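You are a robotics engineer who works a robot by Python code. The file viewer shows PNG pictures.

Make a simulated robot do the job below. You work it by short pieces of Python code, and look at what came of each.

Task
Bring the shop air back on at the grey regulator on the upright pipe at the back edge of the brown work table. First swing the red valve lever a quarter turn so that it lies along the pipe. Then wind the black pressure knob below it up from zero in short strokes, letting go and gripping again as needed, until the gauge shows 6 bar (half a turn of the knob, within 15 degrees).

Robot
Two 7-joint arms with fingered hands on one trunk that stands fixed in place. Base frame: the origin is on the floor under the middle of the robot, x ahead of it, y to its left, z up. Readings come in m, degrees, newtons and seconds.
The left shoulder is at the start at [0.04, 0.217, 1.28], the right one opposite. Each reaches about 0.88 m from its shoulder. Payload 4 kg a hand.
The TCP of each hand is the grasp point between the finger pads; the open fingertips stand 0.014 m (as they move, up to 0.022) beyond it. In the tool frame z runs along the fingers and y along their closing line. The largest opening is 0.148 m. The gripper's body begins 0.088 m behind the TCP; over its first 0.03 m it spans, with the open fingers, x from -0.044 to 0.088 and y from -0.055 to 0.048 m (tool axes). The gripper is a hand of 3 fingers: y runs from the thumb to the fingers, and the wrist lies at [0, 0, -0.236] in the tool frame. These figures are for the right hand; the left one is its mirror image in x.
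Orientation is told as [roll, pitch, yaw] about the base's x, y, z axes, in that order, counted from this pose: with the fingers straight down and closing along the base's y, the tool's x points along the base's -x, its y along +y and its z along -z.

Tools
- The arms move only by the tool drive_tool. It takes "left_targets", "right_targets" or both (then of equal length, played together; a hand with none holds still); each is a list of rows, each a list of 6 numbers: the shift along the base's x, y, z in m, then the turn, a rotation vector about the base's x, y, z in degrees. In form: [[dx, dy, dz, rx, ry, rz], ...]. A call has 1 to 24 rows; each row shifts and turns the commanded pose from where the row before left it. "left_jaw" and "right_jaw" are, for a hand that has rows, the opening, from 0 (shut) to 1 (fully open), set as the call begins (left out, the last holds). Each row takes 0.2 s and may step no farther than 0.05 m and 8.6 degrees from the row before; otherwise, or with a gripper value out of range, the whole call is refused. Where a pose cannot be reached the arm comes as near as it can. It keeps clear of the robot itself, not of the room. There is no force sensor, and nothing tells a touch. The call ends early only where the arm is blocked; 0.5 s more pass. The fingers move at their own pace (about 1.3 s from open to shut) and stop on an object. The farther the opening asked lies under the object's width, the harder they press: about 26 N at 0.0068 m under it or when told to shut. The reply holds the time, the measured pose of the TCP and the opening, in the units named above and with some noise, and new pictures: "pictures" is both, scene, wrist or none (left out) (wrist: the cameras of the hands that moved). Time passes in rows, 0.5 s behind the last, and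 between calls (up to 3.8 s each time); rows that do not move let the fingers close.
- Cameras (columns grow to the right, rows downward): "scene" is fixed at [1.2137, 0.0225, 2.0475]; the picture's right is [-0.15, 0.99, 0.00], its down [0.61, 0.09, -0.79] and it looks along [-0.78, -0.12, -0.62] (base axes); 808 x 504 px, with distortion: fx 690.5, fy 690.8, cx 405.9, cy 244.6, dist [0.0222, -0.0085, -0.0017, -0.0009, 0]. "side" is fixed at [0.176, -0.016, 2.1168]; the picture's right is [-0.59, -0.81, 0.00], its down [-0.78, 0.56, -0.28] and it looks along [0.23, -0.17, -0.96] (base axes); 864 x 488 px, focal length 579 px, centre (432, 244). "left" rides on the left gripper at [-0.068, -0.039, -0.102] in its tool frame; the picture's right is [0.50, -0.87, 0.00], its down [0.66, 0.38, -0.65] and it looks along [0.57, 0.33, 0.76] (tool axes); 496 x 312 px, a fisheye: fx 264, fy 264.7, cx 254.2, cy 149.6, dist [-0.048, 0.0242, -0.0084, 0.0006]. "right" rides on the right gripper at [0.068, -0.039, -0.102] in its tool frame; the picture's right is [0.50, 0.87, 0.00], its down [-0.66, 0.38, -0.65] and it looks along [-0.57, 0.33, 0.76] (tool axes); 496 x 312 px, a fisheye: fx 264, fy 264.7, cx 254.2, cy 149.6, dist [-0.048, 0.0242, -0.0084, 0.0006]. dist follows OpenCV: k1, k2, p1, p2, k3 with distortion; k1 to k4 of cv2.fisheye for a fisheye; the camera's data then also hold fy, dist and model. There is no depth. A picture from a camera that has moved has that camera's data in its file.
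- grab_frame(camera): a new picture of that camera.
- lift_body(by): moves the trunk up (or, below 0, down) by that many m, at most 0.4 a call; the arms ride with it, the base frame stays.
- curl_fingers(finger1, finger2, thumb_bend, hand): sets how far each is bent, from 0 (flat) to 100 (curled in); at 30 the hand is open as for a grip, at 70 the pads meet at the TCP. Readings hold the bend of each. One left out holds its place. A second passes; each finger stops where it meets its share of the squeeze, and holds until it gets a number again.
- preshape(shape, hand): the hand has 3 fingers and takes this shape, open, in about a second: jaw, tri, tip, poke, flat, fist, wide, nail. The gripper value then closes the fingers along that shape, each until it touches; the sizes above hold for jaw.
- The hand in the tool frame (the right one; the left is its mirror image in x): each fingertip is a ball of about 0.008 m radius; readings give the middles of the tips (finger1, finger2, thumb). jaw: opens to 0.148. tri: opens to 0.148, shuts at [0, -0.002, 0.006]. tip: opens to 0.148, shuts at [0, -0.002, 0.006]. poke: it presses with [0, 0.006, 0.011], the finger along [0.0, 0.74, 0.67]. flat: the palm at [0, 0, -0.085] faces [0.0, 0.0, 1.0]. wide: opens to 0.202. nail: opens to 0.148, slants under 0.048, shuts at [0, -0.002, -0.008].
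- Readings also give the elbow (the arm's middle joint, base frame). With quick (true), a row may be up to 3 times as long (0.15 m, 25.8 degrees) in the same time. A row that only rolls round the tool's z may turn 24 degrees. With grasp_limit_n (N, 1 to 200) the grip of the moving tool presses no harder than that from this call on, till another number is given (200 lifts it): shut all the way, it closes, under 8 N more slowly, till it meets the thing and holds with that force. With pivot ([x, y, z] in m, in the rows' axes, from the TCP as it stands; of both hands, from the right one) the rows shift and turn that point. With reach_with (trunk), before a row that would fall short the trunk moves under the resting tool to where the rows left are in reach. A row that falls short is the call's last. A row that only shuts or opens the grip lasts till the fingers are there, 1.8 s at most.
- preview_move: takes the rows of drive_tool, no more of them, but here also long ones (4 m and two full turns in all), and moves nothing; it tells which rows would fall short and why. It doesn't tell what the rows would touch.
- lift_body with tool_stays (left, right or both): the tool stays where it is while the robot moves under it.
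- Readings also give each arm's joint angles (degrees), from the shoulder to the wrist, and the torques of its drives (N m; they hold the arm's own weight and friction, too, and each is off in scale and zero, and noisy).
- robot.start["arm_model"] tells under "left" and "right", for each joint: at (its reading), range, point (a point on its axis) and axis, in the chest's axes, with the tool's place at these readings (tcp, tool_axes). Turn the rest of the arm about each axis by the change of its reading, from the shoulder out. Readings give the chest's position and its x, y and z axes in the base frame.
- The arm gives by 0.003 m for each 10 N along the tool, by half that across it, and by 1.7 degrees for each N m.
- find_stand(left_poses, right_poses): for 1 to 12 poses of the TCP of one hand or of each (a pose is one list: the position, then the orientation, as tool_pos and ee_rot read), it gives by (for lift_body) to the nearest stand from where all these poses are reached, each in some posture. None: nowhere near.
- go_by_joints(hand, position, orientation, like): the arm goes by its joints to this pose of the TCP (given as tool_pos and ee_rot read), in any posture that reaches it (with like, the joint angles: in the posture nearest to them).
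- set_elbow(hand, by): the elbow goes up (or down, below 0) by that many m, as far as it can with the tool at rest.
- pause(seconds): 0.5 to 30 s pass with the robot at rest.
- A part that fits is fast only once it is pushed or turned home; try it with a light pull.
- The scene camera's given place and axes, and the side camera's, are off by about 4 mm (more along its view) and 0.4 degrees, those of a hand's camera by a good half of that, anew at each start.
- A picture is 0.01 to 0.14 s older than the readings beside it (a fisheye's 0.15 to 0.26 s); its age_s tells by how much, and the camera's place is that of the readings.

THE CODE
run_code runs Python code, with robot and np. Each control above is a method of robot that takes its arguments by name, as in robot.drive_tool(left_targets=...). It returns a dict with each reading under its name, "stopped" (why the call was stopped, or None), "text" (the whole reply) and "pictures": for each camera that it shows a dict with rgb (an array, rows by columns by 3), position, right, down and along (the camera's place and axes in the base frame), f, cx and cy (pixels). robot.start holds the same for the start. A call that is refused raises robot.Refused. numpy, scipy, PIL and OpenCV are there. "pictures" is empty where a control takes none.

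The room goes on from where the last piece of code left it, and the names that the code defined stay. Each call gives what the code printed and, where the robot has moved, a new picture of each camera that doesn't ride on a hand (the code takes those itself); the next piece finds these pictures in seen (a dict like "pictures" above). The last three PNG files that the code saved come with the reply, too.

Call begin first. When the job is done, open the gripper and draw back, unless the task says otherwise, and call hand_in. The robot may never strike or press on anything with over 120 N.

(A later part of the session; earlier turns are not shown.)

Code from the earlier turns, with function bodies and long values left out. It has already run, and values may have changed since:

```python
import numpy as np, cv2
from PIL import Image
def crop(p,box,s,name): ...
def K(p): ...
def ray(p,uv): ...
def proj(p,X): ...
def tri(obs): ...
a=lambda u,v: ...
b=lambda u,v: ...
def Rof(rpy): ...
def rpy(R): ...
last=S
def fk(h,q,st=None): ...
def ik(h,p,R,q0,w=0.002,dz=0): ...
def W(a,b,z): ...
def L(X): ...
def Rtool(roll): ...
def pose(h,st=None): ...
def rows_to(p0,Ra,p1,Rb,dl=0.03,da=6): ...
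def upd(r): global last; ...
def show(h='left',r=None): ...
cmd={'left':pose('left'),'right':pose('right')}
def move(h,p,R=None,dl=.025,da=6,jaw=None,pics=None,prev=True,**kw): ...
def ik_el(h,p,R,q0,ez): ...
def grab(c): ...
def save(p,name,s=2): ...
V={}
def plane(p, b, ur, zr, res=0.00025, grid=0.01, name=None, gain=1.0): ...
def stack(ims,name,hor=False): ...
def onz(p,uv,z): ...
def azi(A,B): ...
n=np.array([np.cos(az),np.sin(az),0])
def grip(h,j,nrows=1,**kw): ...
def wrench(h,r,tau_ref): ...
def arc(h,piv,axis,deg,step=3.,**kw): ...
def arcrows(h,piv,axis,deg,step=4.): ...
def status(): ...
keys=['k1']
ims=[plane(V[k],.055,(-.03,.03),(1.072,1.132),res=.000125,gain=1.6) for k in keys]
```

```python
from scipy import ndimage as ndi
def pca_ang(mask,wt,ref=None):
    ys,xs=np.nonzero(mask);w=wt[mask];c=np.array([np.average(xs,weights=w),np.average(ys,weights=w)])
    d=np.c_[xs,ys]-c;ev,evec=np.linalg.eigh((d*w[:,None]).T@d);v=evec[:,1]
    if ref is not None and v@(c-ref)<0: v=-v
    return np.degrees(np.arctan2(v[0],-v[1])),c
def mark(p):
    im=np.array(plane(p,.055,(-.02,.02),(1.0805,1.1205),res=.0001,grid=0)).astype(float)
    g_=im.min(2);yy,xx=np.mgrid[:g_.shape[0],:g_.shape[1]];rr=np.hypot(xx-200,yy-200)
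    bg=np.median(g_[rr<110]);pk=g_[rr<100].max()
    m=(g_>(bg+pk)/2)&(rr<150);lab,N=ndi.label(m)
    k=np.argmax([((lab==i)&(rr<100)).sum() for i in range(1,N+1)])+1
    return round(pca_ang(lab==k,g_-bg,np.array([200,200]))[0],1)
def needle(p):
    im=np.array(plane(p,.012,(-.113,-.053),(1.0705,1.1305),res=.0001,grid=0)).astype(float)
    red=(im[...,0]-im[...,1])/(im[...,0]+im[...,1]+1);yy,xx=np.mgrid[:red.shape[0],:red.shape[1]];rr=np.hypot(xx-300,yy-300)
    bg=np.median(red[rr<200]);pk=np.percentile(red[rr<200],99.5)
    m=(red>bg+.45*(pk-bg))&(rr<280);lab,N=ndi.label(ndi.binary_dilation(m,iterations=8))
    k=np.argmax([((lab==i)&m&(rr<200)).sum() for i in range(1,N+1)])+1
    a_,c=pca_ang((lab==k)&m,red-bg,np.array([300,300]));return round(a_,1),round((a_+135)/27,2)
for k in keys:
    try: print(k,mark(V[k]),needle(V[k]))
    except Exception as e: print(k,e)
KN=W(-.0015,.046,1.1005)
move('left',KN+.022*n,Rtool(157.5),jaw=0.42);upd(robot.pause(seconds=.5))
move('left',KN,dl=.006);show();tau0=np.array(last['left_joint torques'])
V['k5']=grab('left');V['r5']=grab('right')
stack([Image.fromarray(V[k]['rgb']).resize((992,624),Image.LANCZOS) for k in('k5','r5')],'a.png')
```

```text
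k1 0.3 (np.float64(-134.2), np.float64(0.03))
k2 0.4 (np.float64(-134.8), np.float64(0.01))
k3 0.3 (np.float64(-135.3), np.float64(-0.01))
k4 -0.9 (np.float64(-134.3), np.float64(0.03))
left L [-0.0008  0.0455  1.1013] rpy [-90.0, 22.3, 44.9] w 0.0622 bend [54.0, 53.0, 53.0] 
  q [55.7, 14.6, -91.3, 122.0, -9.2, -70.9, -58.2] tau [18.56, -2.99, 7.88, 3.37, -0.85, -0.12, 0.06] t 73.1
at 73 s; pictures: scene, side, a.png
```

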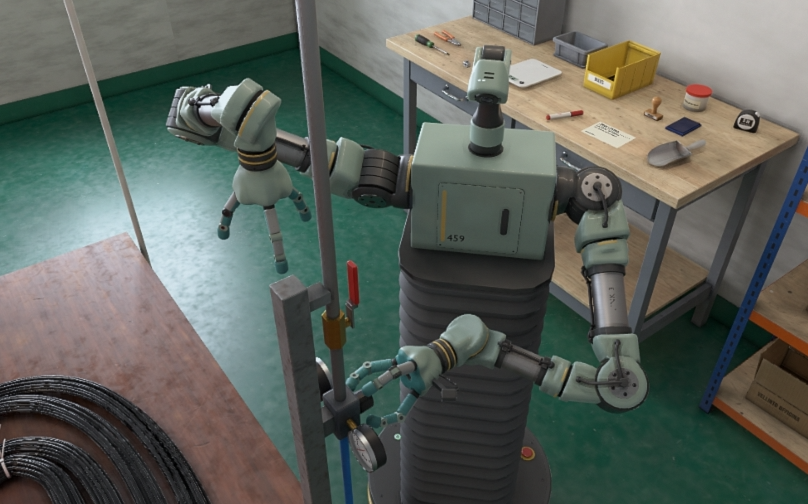

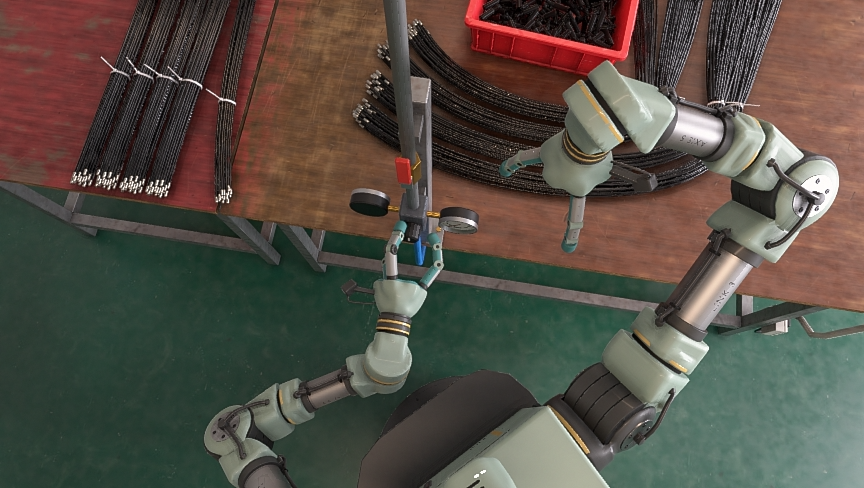

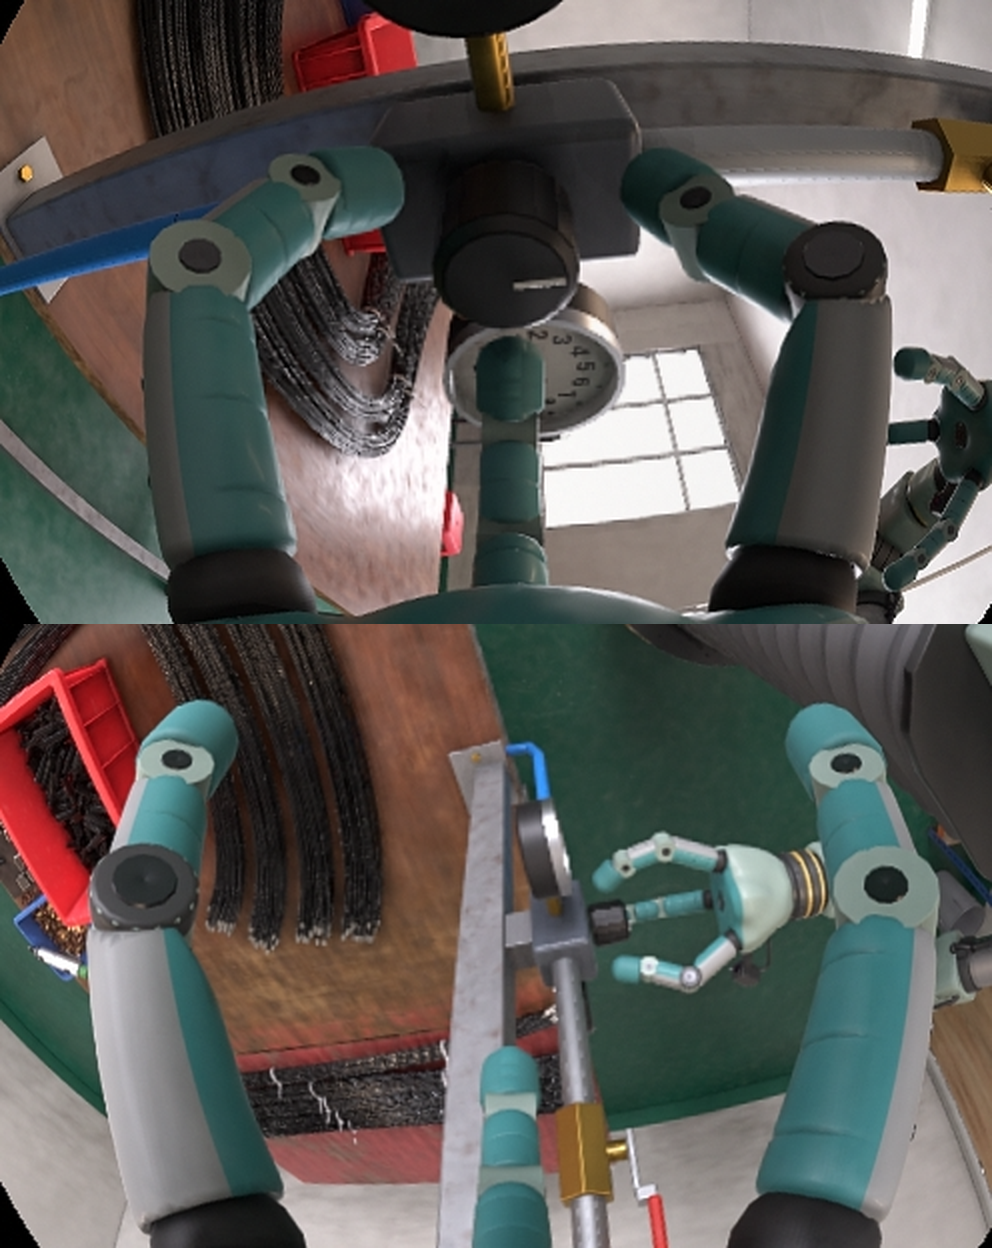

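```python
grip('left',0.0,grasp_limit_n=20);upd(robot.pause(seconds=.5));show();print(last['left_fingertips'],wrench('left',last,tau0))
p=grab('left');print('mark',mark(p))
arc('left',KN,-n,15,step=3);show();print(last['left_fingertips'],wrench('left',last,tau0))
p=grab('left');print('mark',mark(p));save(p,'a.png',2)
```

```text
left L [-0.0003  0.0462  1.1029] rpy [-90.1, 22.3, 44.9] w 0.0329 bend [61.0, 62.0, 62.0] 
  q [55.7, 14.5, -91.2, 121.8, -9.3, -70.8, -58.2] tau [16.6, -2.4, 6.29, 3.38, -0.12, 0.13, 0.02] t 75.9
[[-0.0215, 0.0123, 0.0049], [0.0203, 0.0123, 0.0047], [-0.0005, -0.0221, 0.0046]] [-0.7  2.8 -3.3]
mark 0.1
left L [-0.0004  0.0463  1.1026] rpy [-90.2, 7.5, 44.6] w 0.0329 bend [62.0, 62.0, 62.0] 
  q [59.9, 14.5, -95.9, 121.8, -9.6, -73.5, -66.7] tau [17.65, -0.3, 6.61, 3.08, -0.34, -0.46, -0.05] t 77.3
[[-0.0215, 0.0123, 0.0049], [0.0199, 0.0117, 0.0051], [-0.0005, -0.0221, 0.0046]] [ 2.8  5.3 -2.5]
mark 13.6
at 78 s; pictures: scene, side, a.png
```

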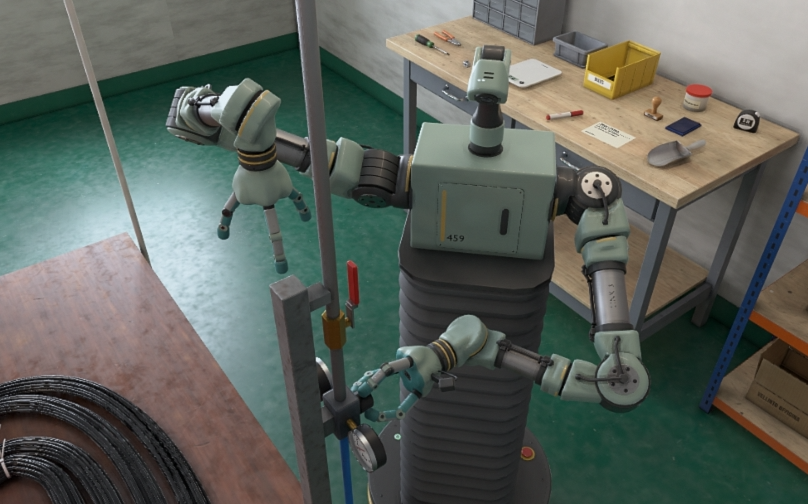

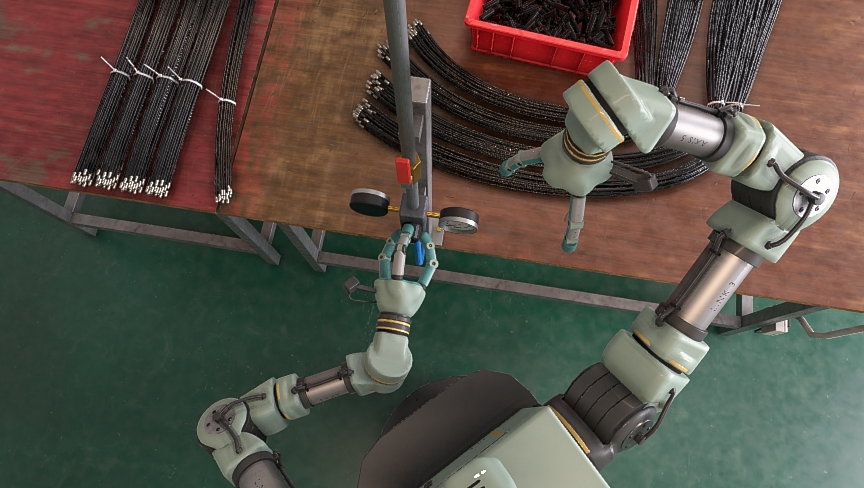

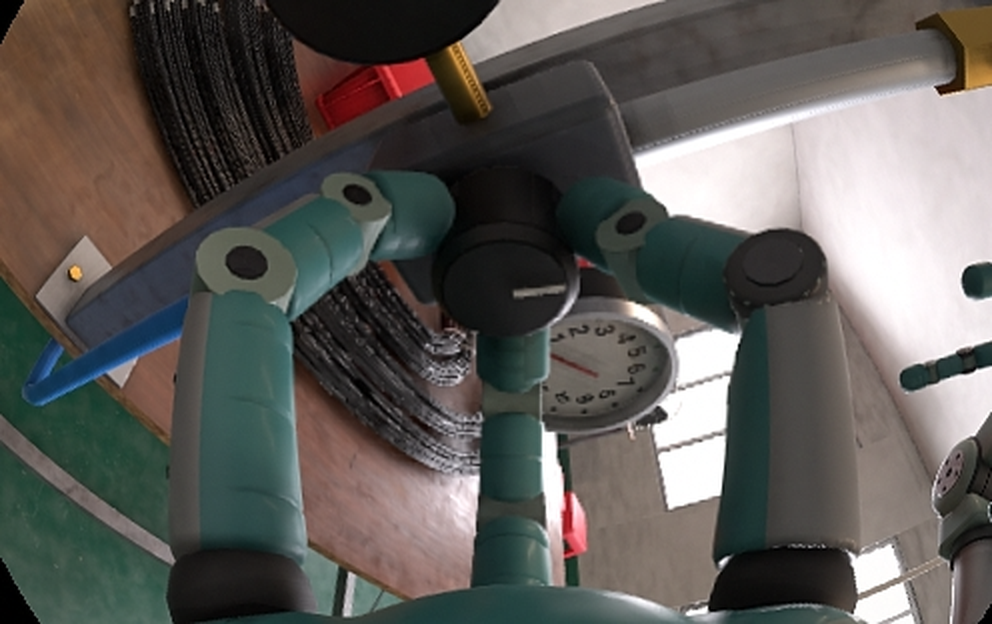

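```python
def look(name=None):
    p=grab('left')
    try: print('mark',mark(p),'needle',needle(p))
    except Exception as e: print('read failed',e)
    im=plane(p,.012,(-.13,.02),(1.055,1.145),res=.00015,gain=1.3,grid=0)
    if name: im.save(name)
    return p,im
arc('left',KN,-n,30,step=4);show();print(last['left_fingertips'],wrench('left',last,tau0))
p,i1=look()
grip('left',0.40);show()
p,i2=look();stack([i1,i2],'a.png')
```

```text
left L [-0.0021  0.0462  1.1008] rpy [-90.3, -22.4, 44.7] w 0.0326 bend [62.0, 62.0, 62.0] 
  q [68.9, 12.8, -105.7, 121.9, -8.0, -80.6, -83.5] tau [18.95, -0.27, 6.82, 1.72, -0.49, -0.72, -0.05] t 79.6
[[-0.0215, 0.0123, 0.0049], [0.0199, 0.0117, 0.0051], [-0.0005, -0.0221, 0.0046]] [ 4.3  0.8 -1.5]
mark 44.5 needle (np.float64(-96.5), np.float64(1.43))
left L [-0.0015  0.0463  1.1009] rpy [-90.3, -22.6, 44.7] w 0.0587 bend [54.0, 54.0, 54.0] 
  q [68.9, 12.8, -105.7, 121.9, -8.0, -80.7, -83.6] tau [19.53, -1.47, 8.34, 2.79, -0.98, -0.36, 0.09] t 81.2
mark 51.9 needle (np.float64(-95.8), np.float64(1.45))
at 81 s; pictures: scene, side, a.png
```

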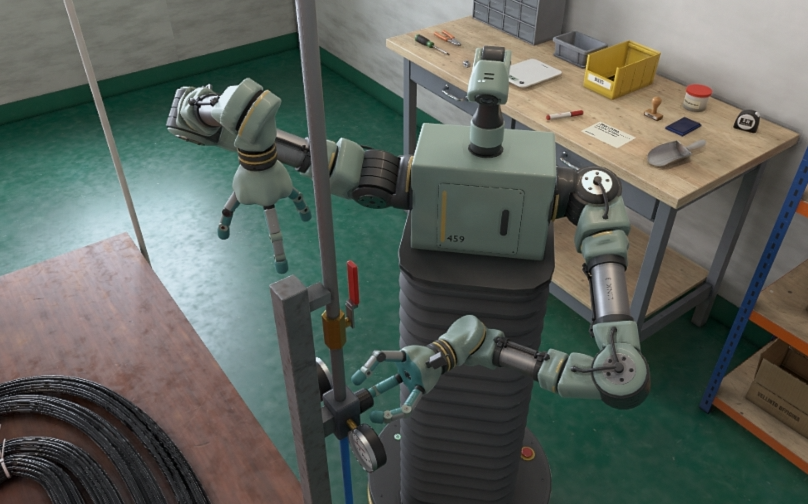

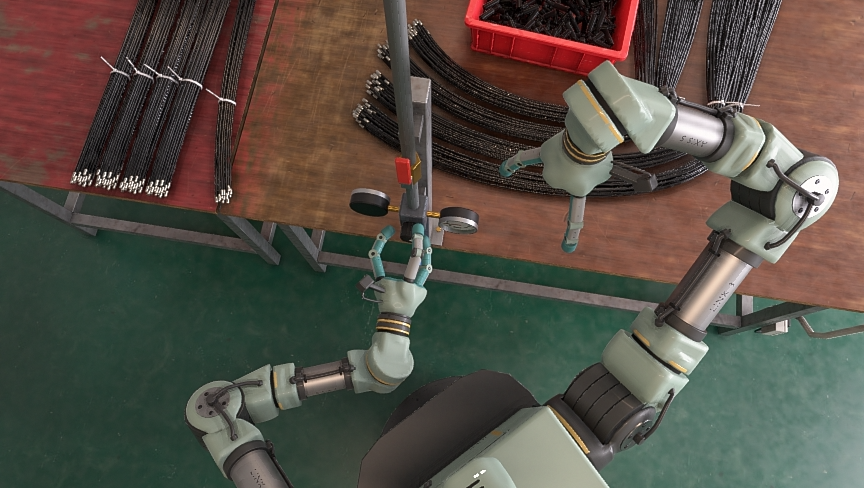

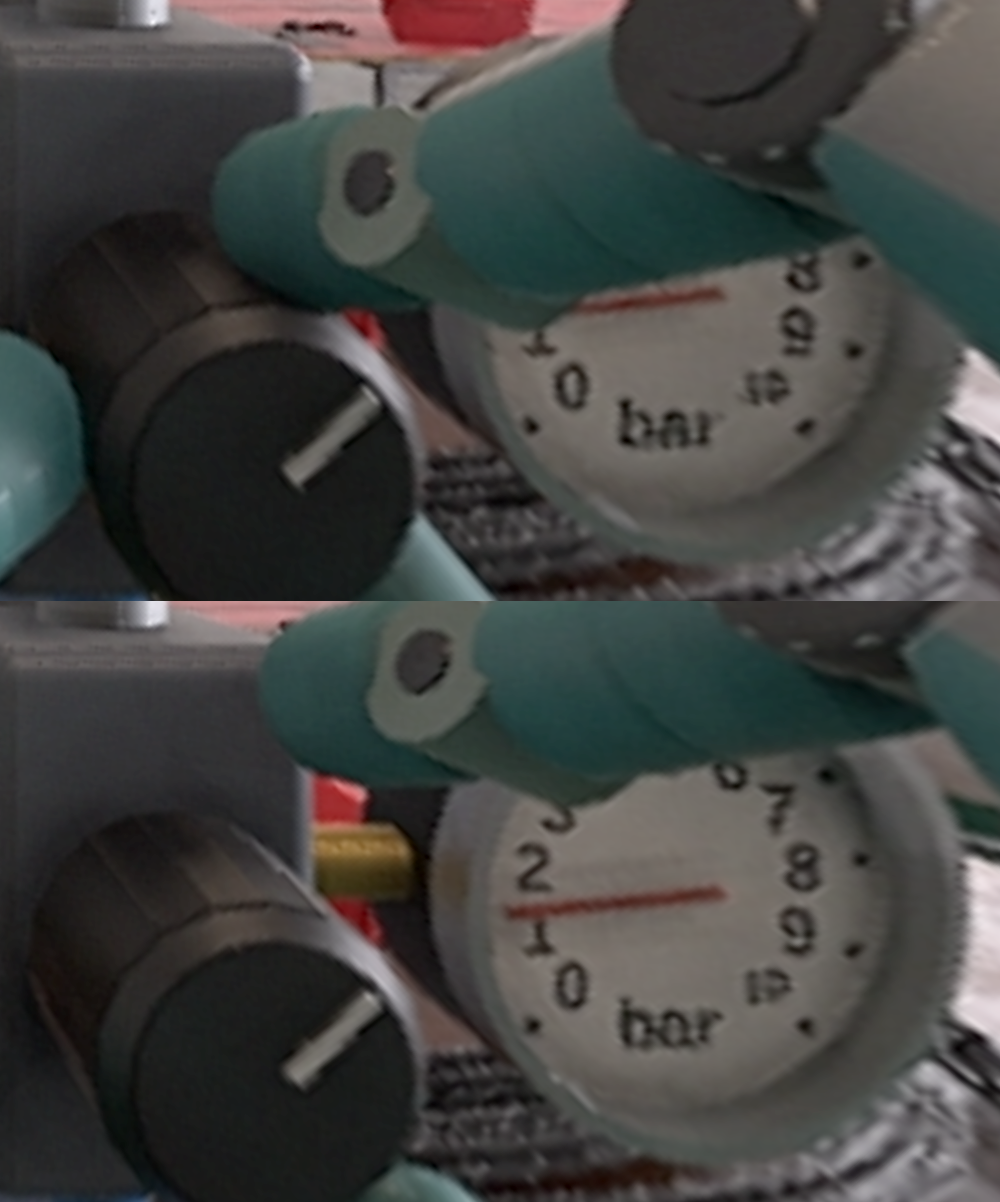

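```python
def stroke(deg,start=157.5):
    move('left',KN,Rtool(start),da=7)
    grip('left',0.0,grasp_limit_n=20);w=last['left_gripper_width'];print('held',w,last['left_fingertips'])
    assert .028<w<.038
    arc('left',KN,-n,deg,step=4);print('F',wrench('left',last,tau0),last['left_joint torques'])
    grip('left',0.40);print('open',last['left_gripper_width'])
    return look()[1]
stack([stroke(45),stroke(45)],'a.png')
```

```text
held 0.0324 [[-0.0215, 0.0109, 0.0056], [0.0209, 0.0123, 0.0048], [-0.0007, -0.0213, 0.0046]]
F [ 3.7  0.9 -1.6] [18.85, -0.78, 6.95, 2.16, -0.37, -0.68, -0.04]
open 0.0587
mark 88.9 needle (np.float64(-56.1), np.float64(2.92))
held 0.0323 [[-0.0221, 0.012, 0.0046], [0.0191, 0.0113, 0.0052], [0.0003, -0.0219, 0.0047]]
F [4.7 2.3 1.6] [20.2, -0.32, 8.4, 2.62, -1.06, -1.11, -0.02]
open 0.059
mark 131.1 needle (np.float64(-17.9), np.float64(4.34))
at 97 s; pictures: scene, side, a.png
```

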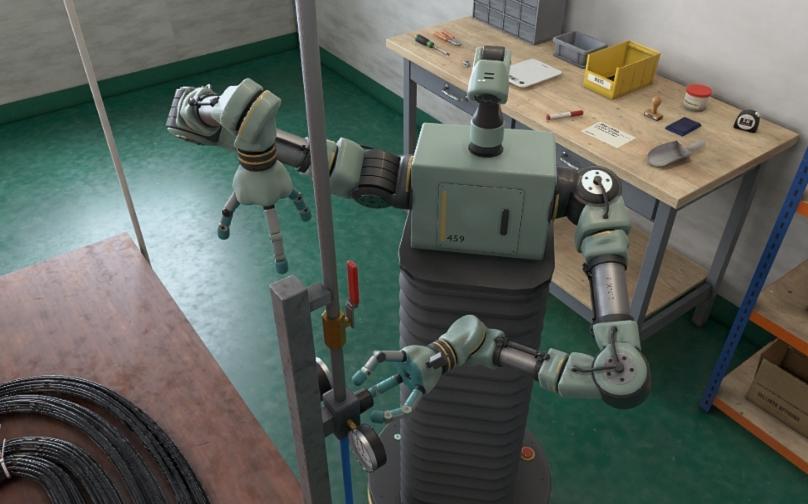

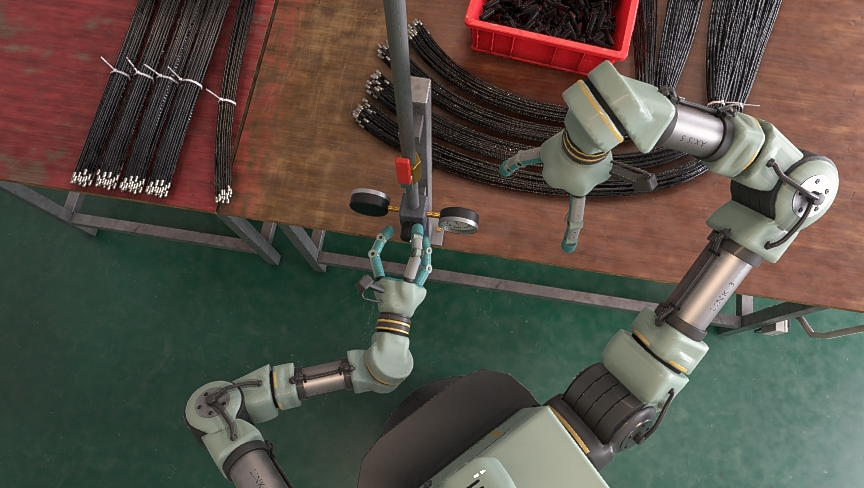

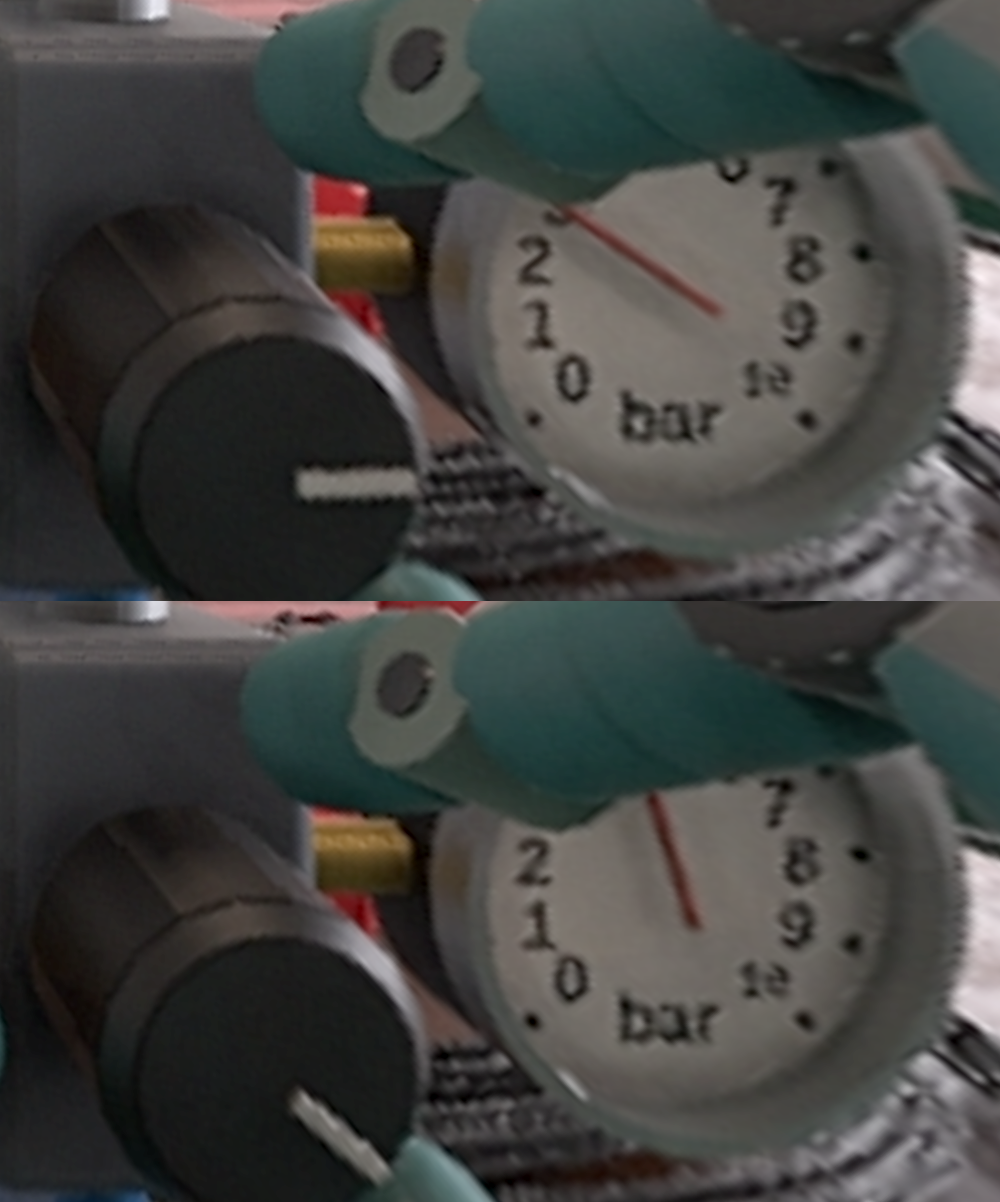

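```python
i1=stroke(51,start=140)
move('left',KN+.045*n,dl=.01);move('left',KN+.045*n,Rtool(180),jaw=.7);upd(robot.pause(seconds=1))
p,i2=look();stack([i1,i2],'a.png')
```

```text
held 0.0342 [[-0.0216, 0.0126, 0.0055], [0.0202, 0.0118, 0.0056], [0.0001, -0.0233, 0.0053]]
F [2.6 0.2 4.5] [21.36, -2.14, 9.64, 3.37, -1.82, -0.94, -0.06]
open 0.0598
mark -178.9 needle (np.float64(26.4), np.float64(5.98))
mark -179.0 needle (np.float64(26.4), np.float64(5.98))
at 110 s; pictures: scene, side, a.png
```

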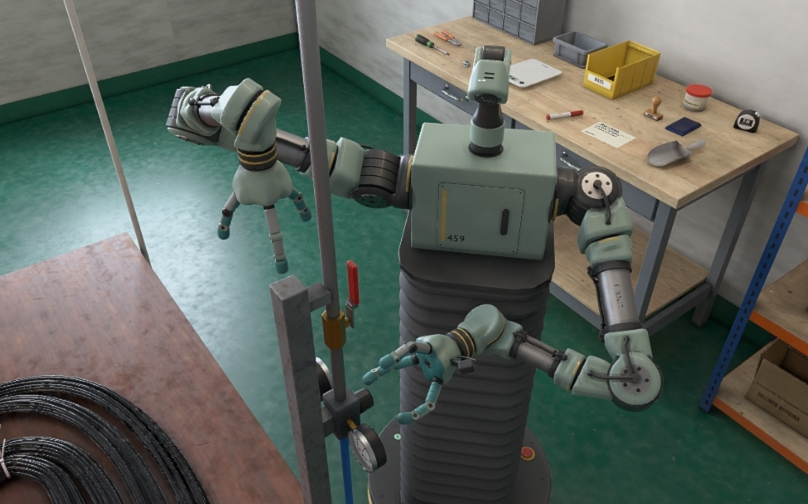

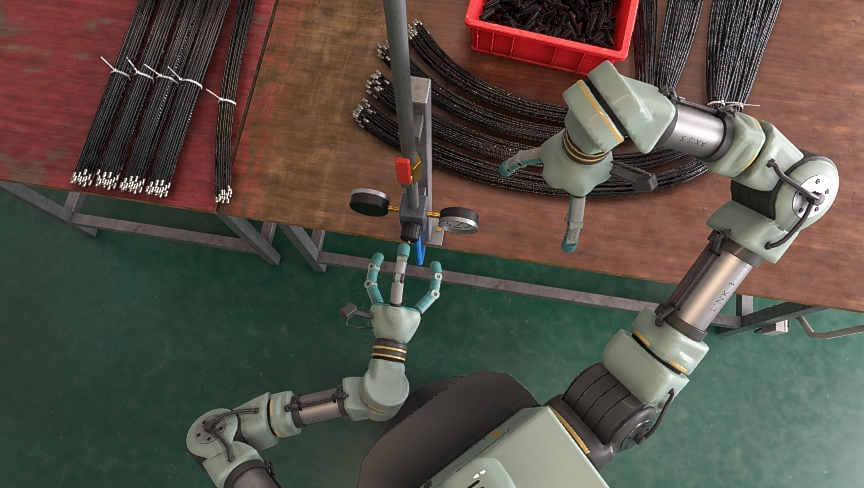

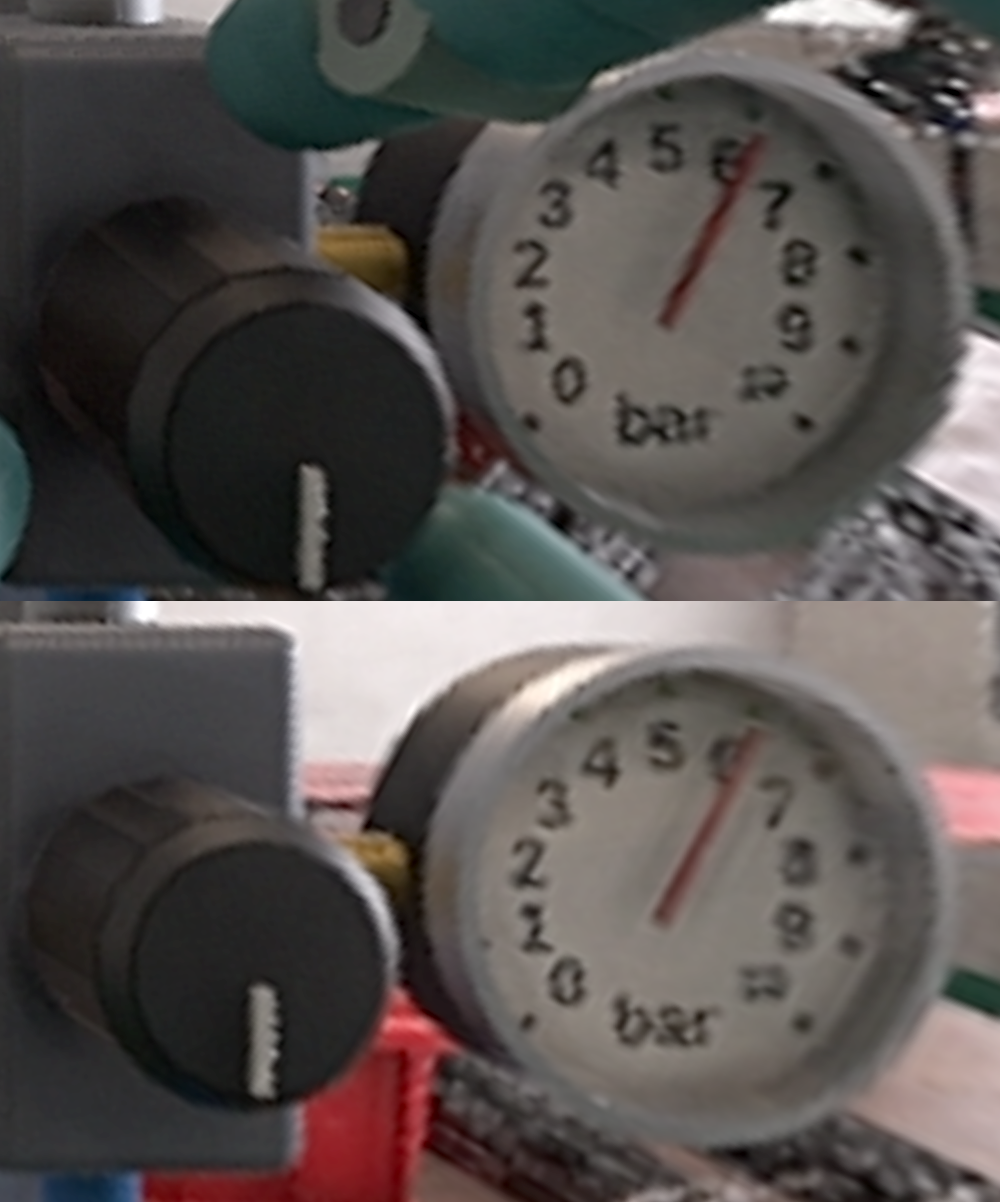

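```python
move('left',W(.04,.125,1.12));move('left',W(.16,.16,1.22),jaw=1.0)
upd(robot.pause(seconds=5));show();show('right')
p=grab('left');save(p,'a.png',2.2)
plane(p,.03,(-.13,.13),(1.04,1.44),res=.0004,gain=1.3,grid=0,name='b.png')
print(needle(p))
```

```text
left L [0.1614 0.1606 1.2211] rpy [-90.1, 0.3, 45.2] w 0.1474 bend [30.0, 30.0, 30.0] 
  q [82.2, 49.7, -95.4, 139.6, -1.5, -53.4, -70.6] tau [17.07, 0.41, 8.11, 1.27, -0.79, -0.29, 0.02] t 118.7
right L [-0.2251  0.0108  1.3303] rpy [0.2, 0.1, -0.1] w 0.148 bend [30.0, 30.0, 30.0] 
  q [152.2, 62.0, -112.6, 110.6, -108.6, 144.1, 83.3] tau [8.9, -10.49, 3.87, -1.84, 0.01, 0.11, -0.02] t 118.7
(np.float64(27.6), np.float64(6.02))
at 119 s; pictures: scene, side, a.png, b.png
```

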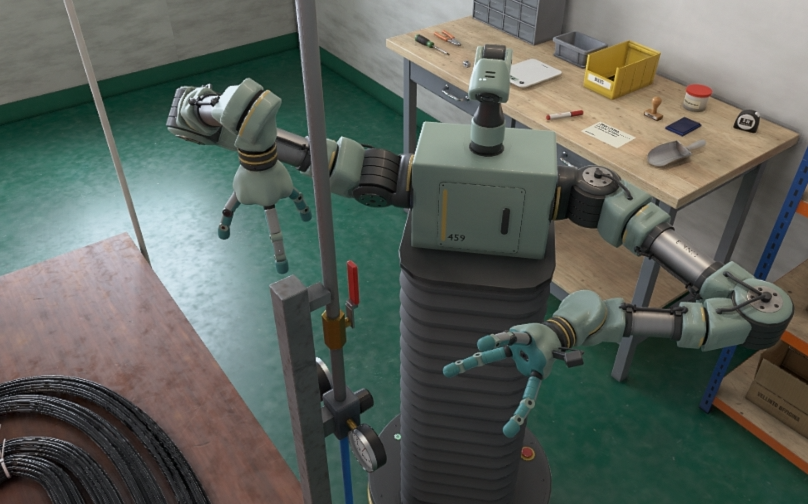

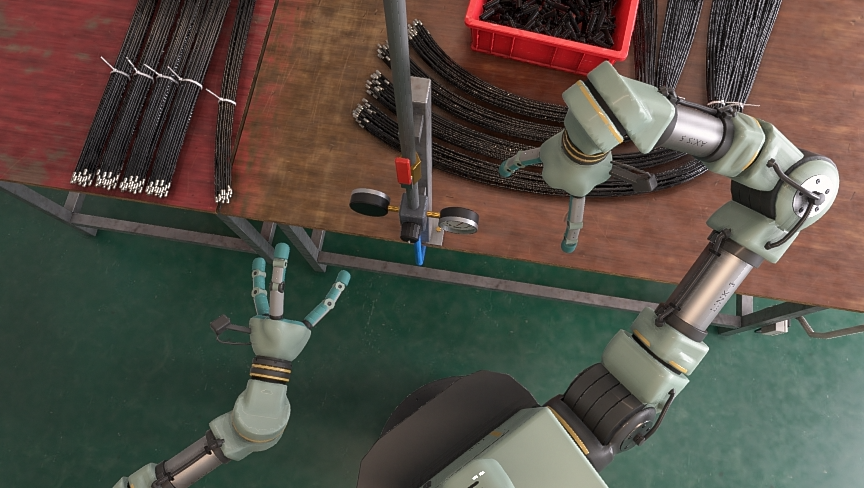

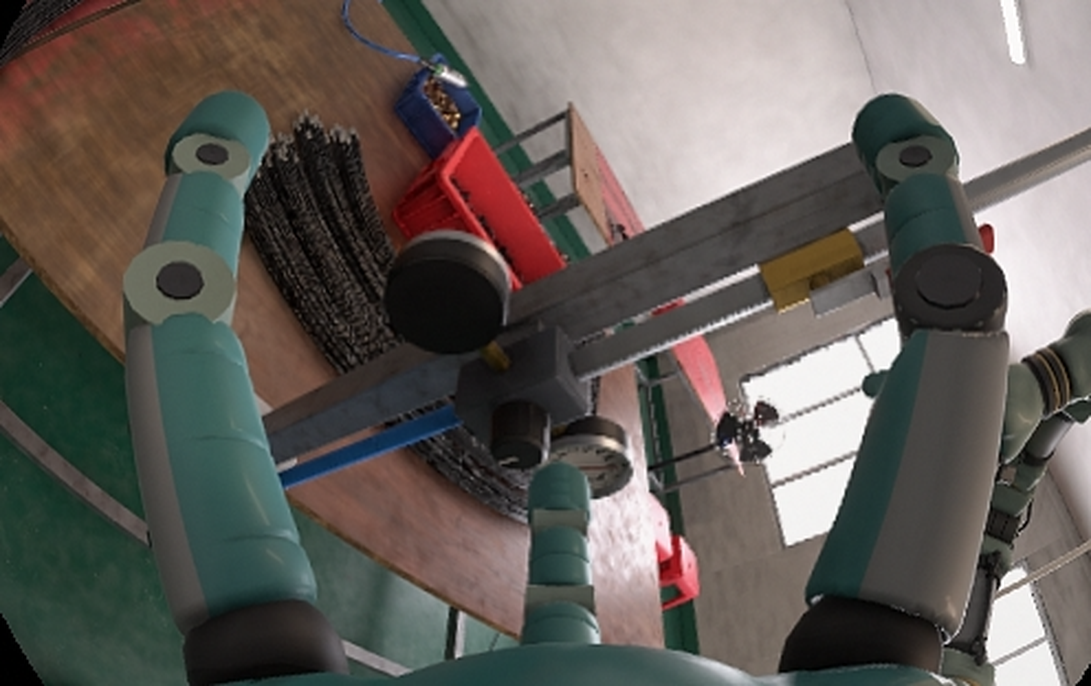

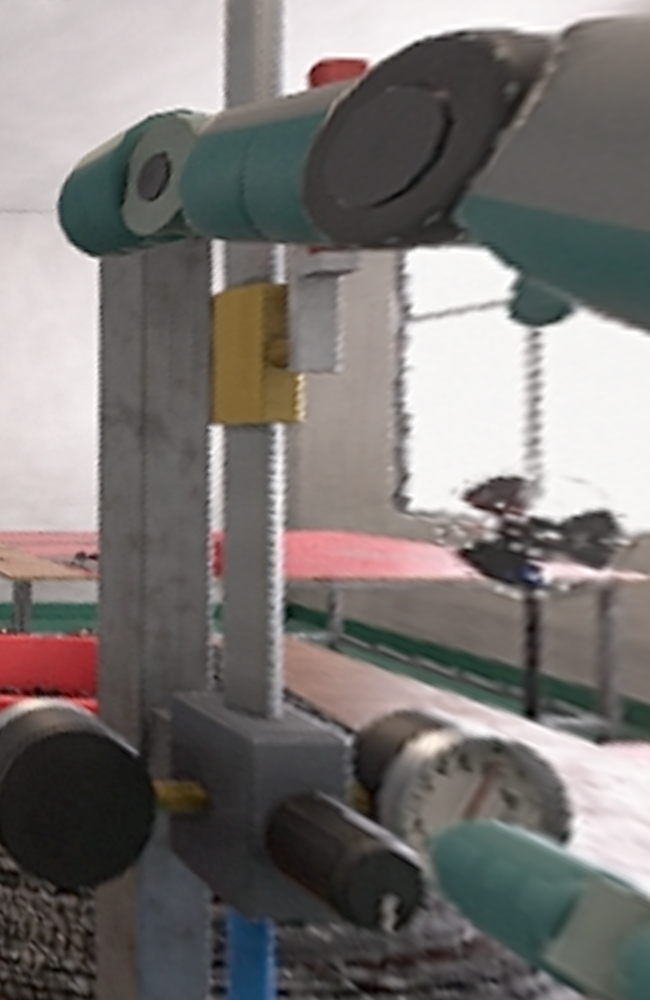

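Request:
hand_in()

```text
Handed in.
```

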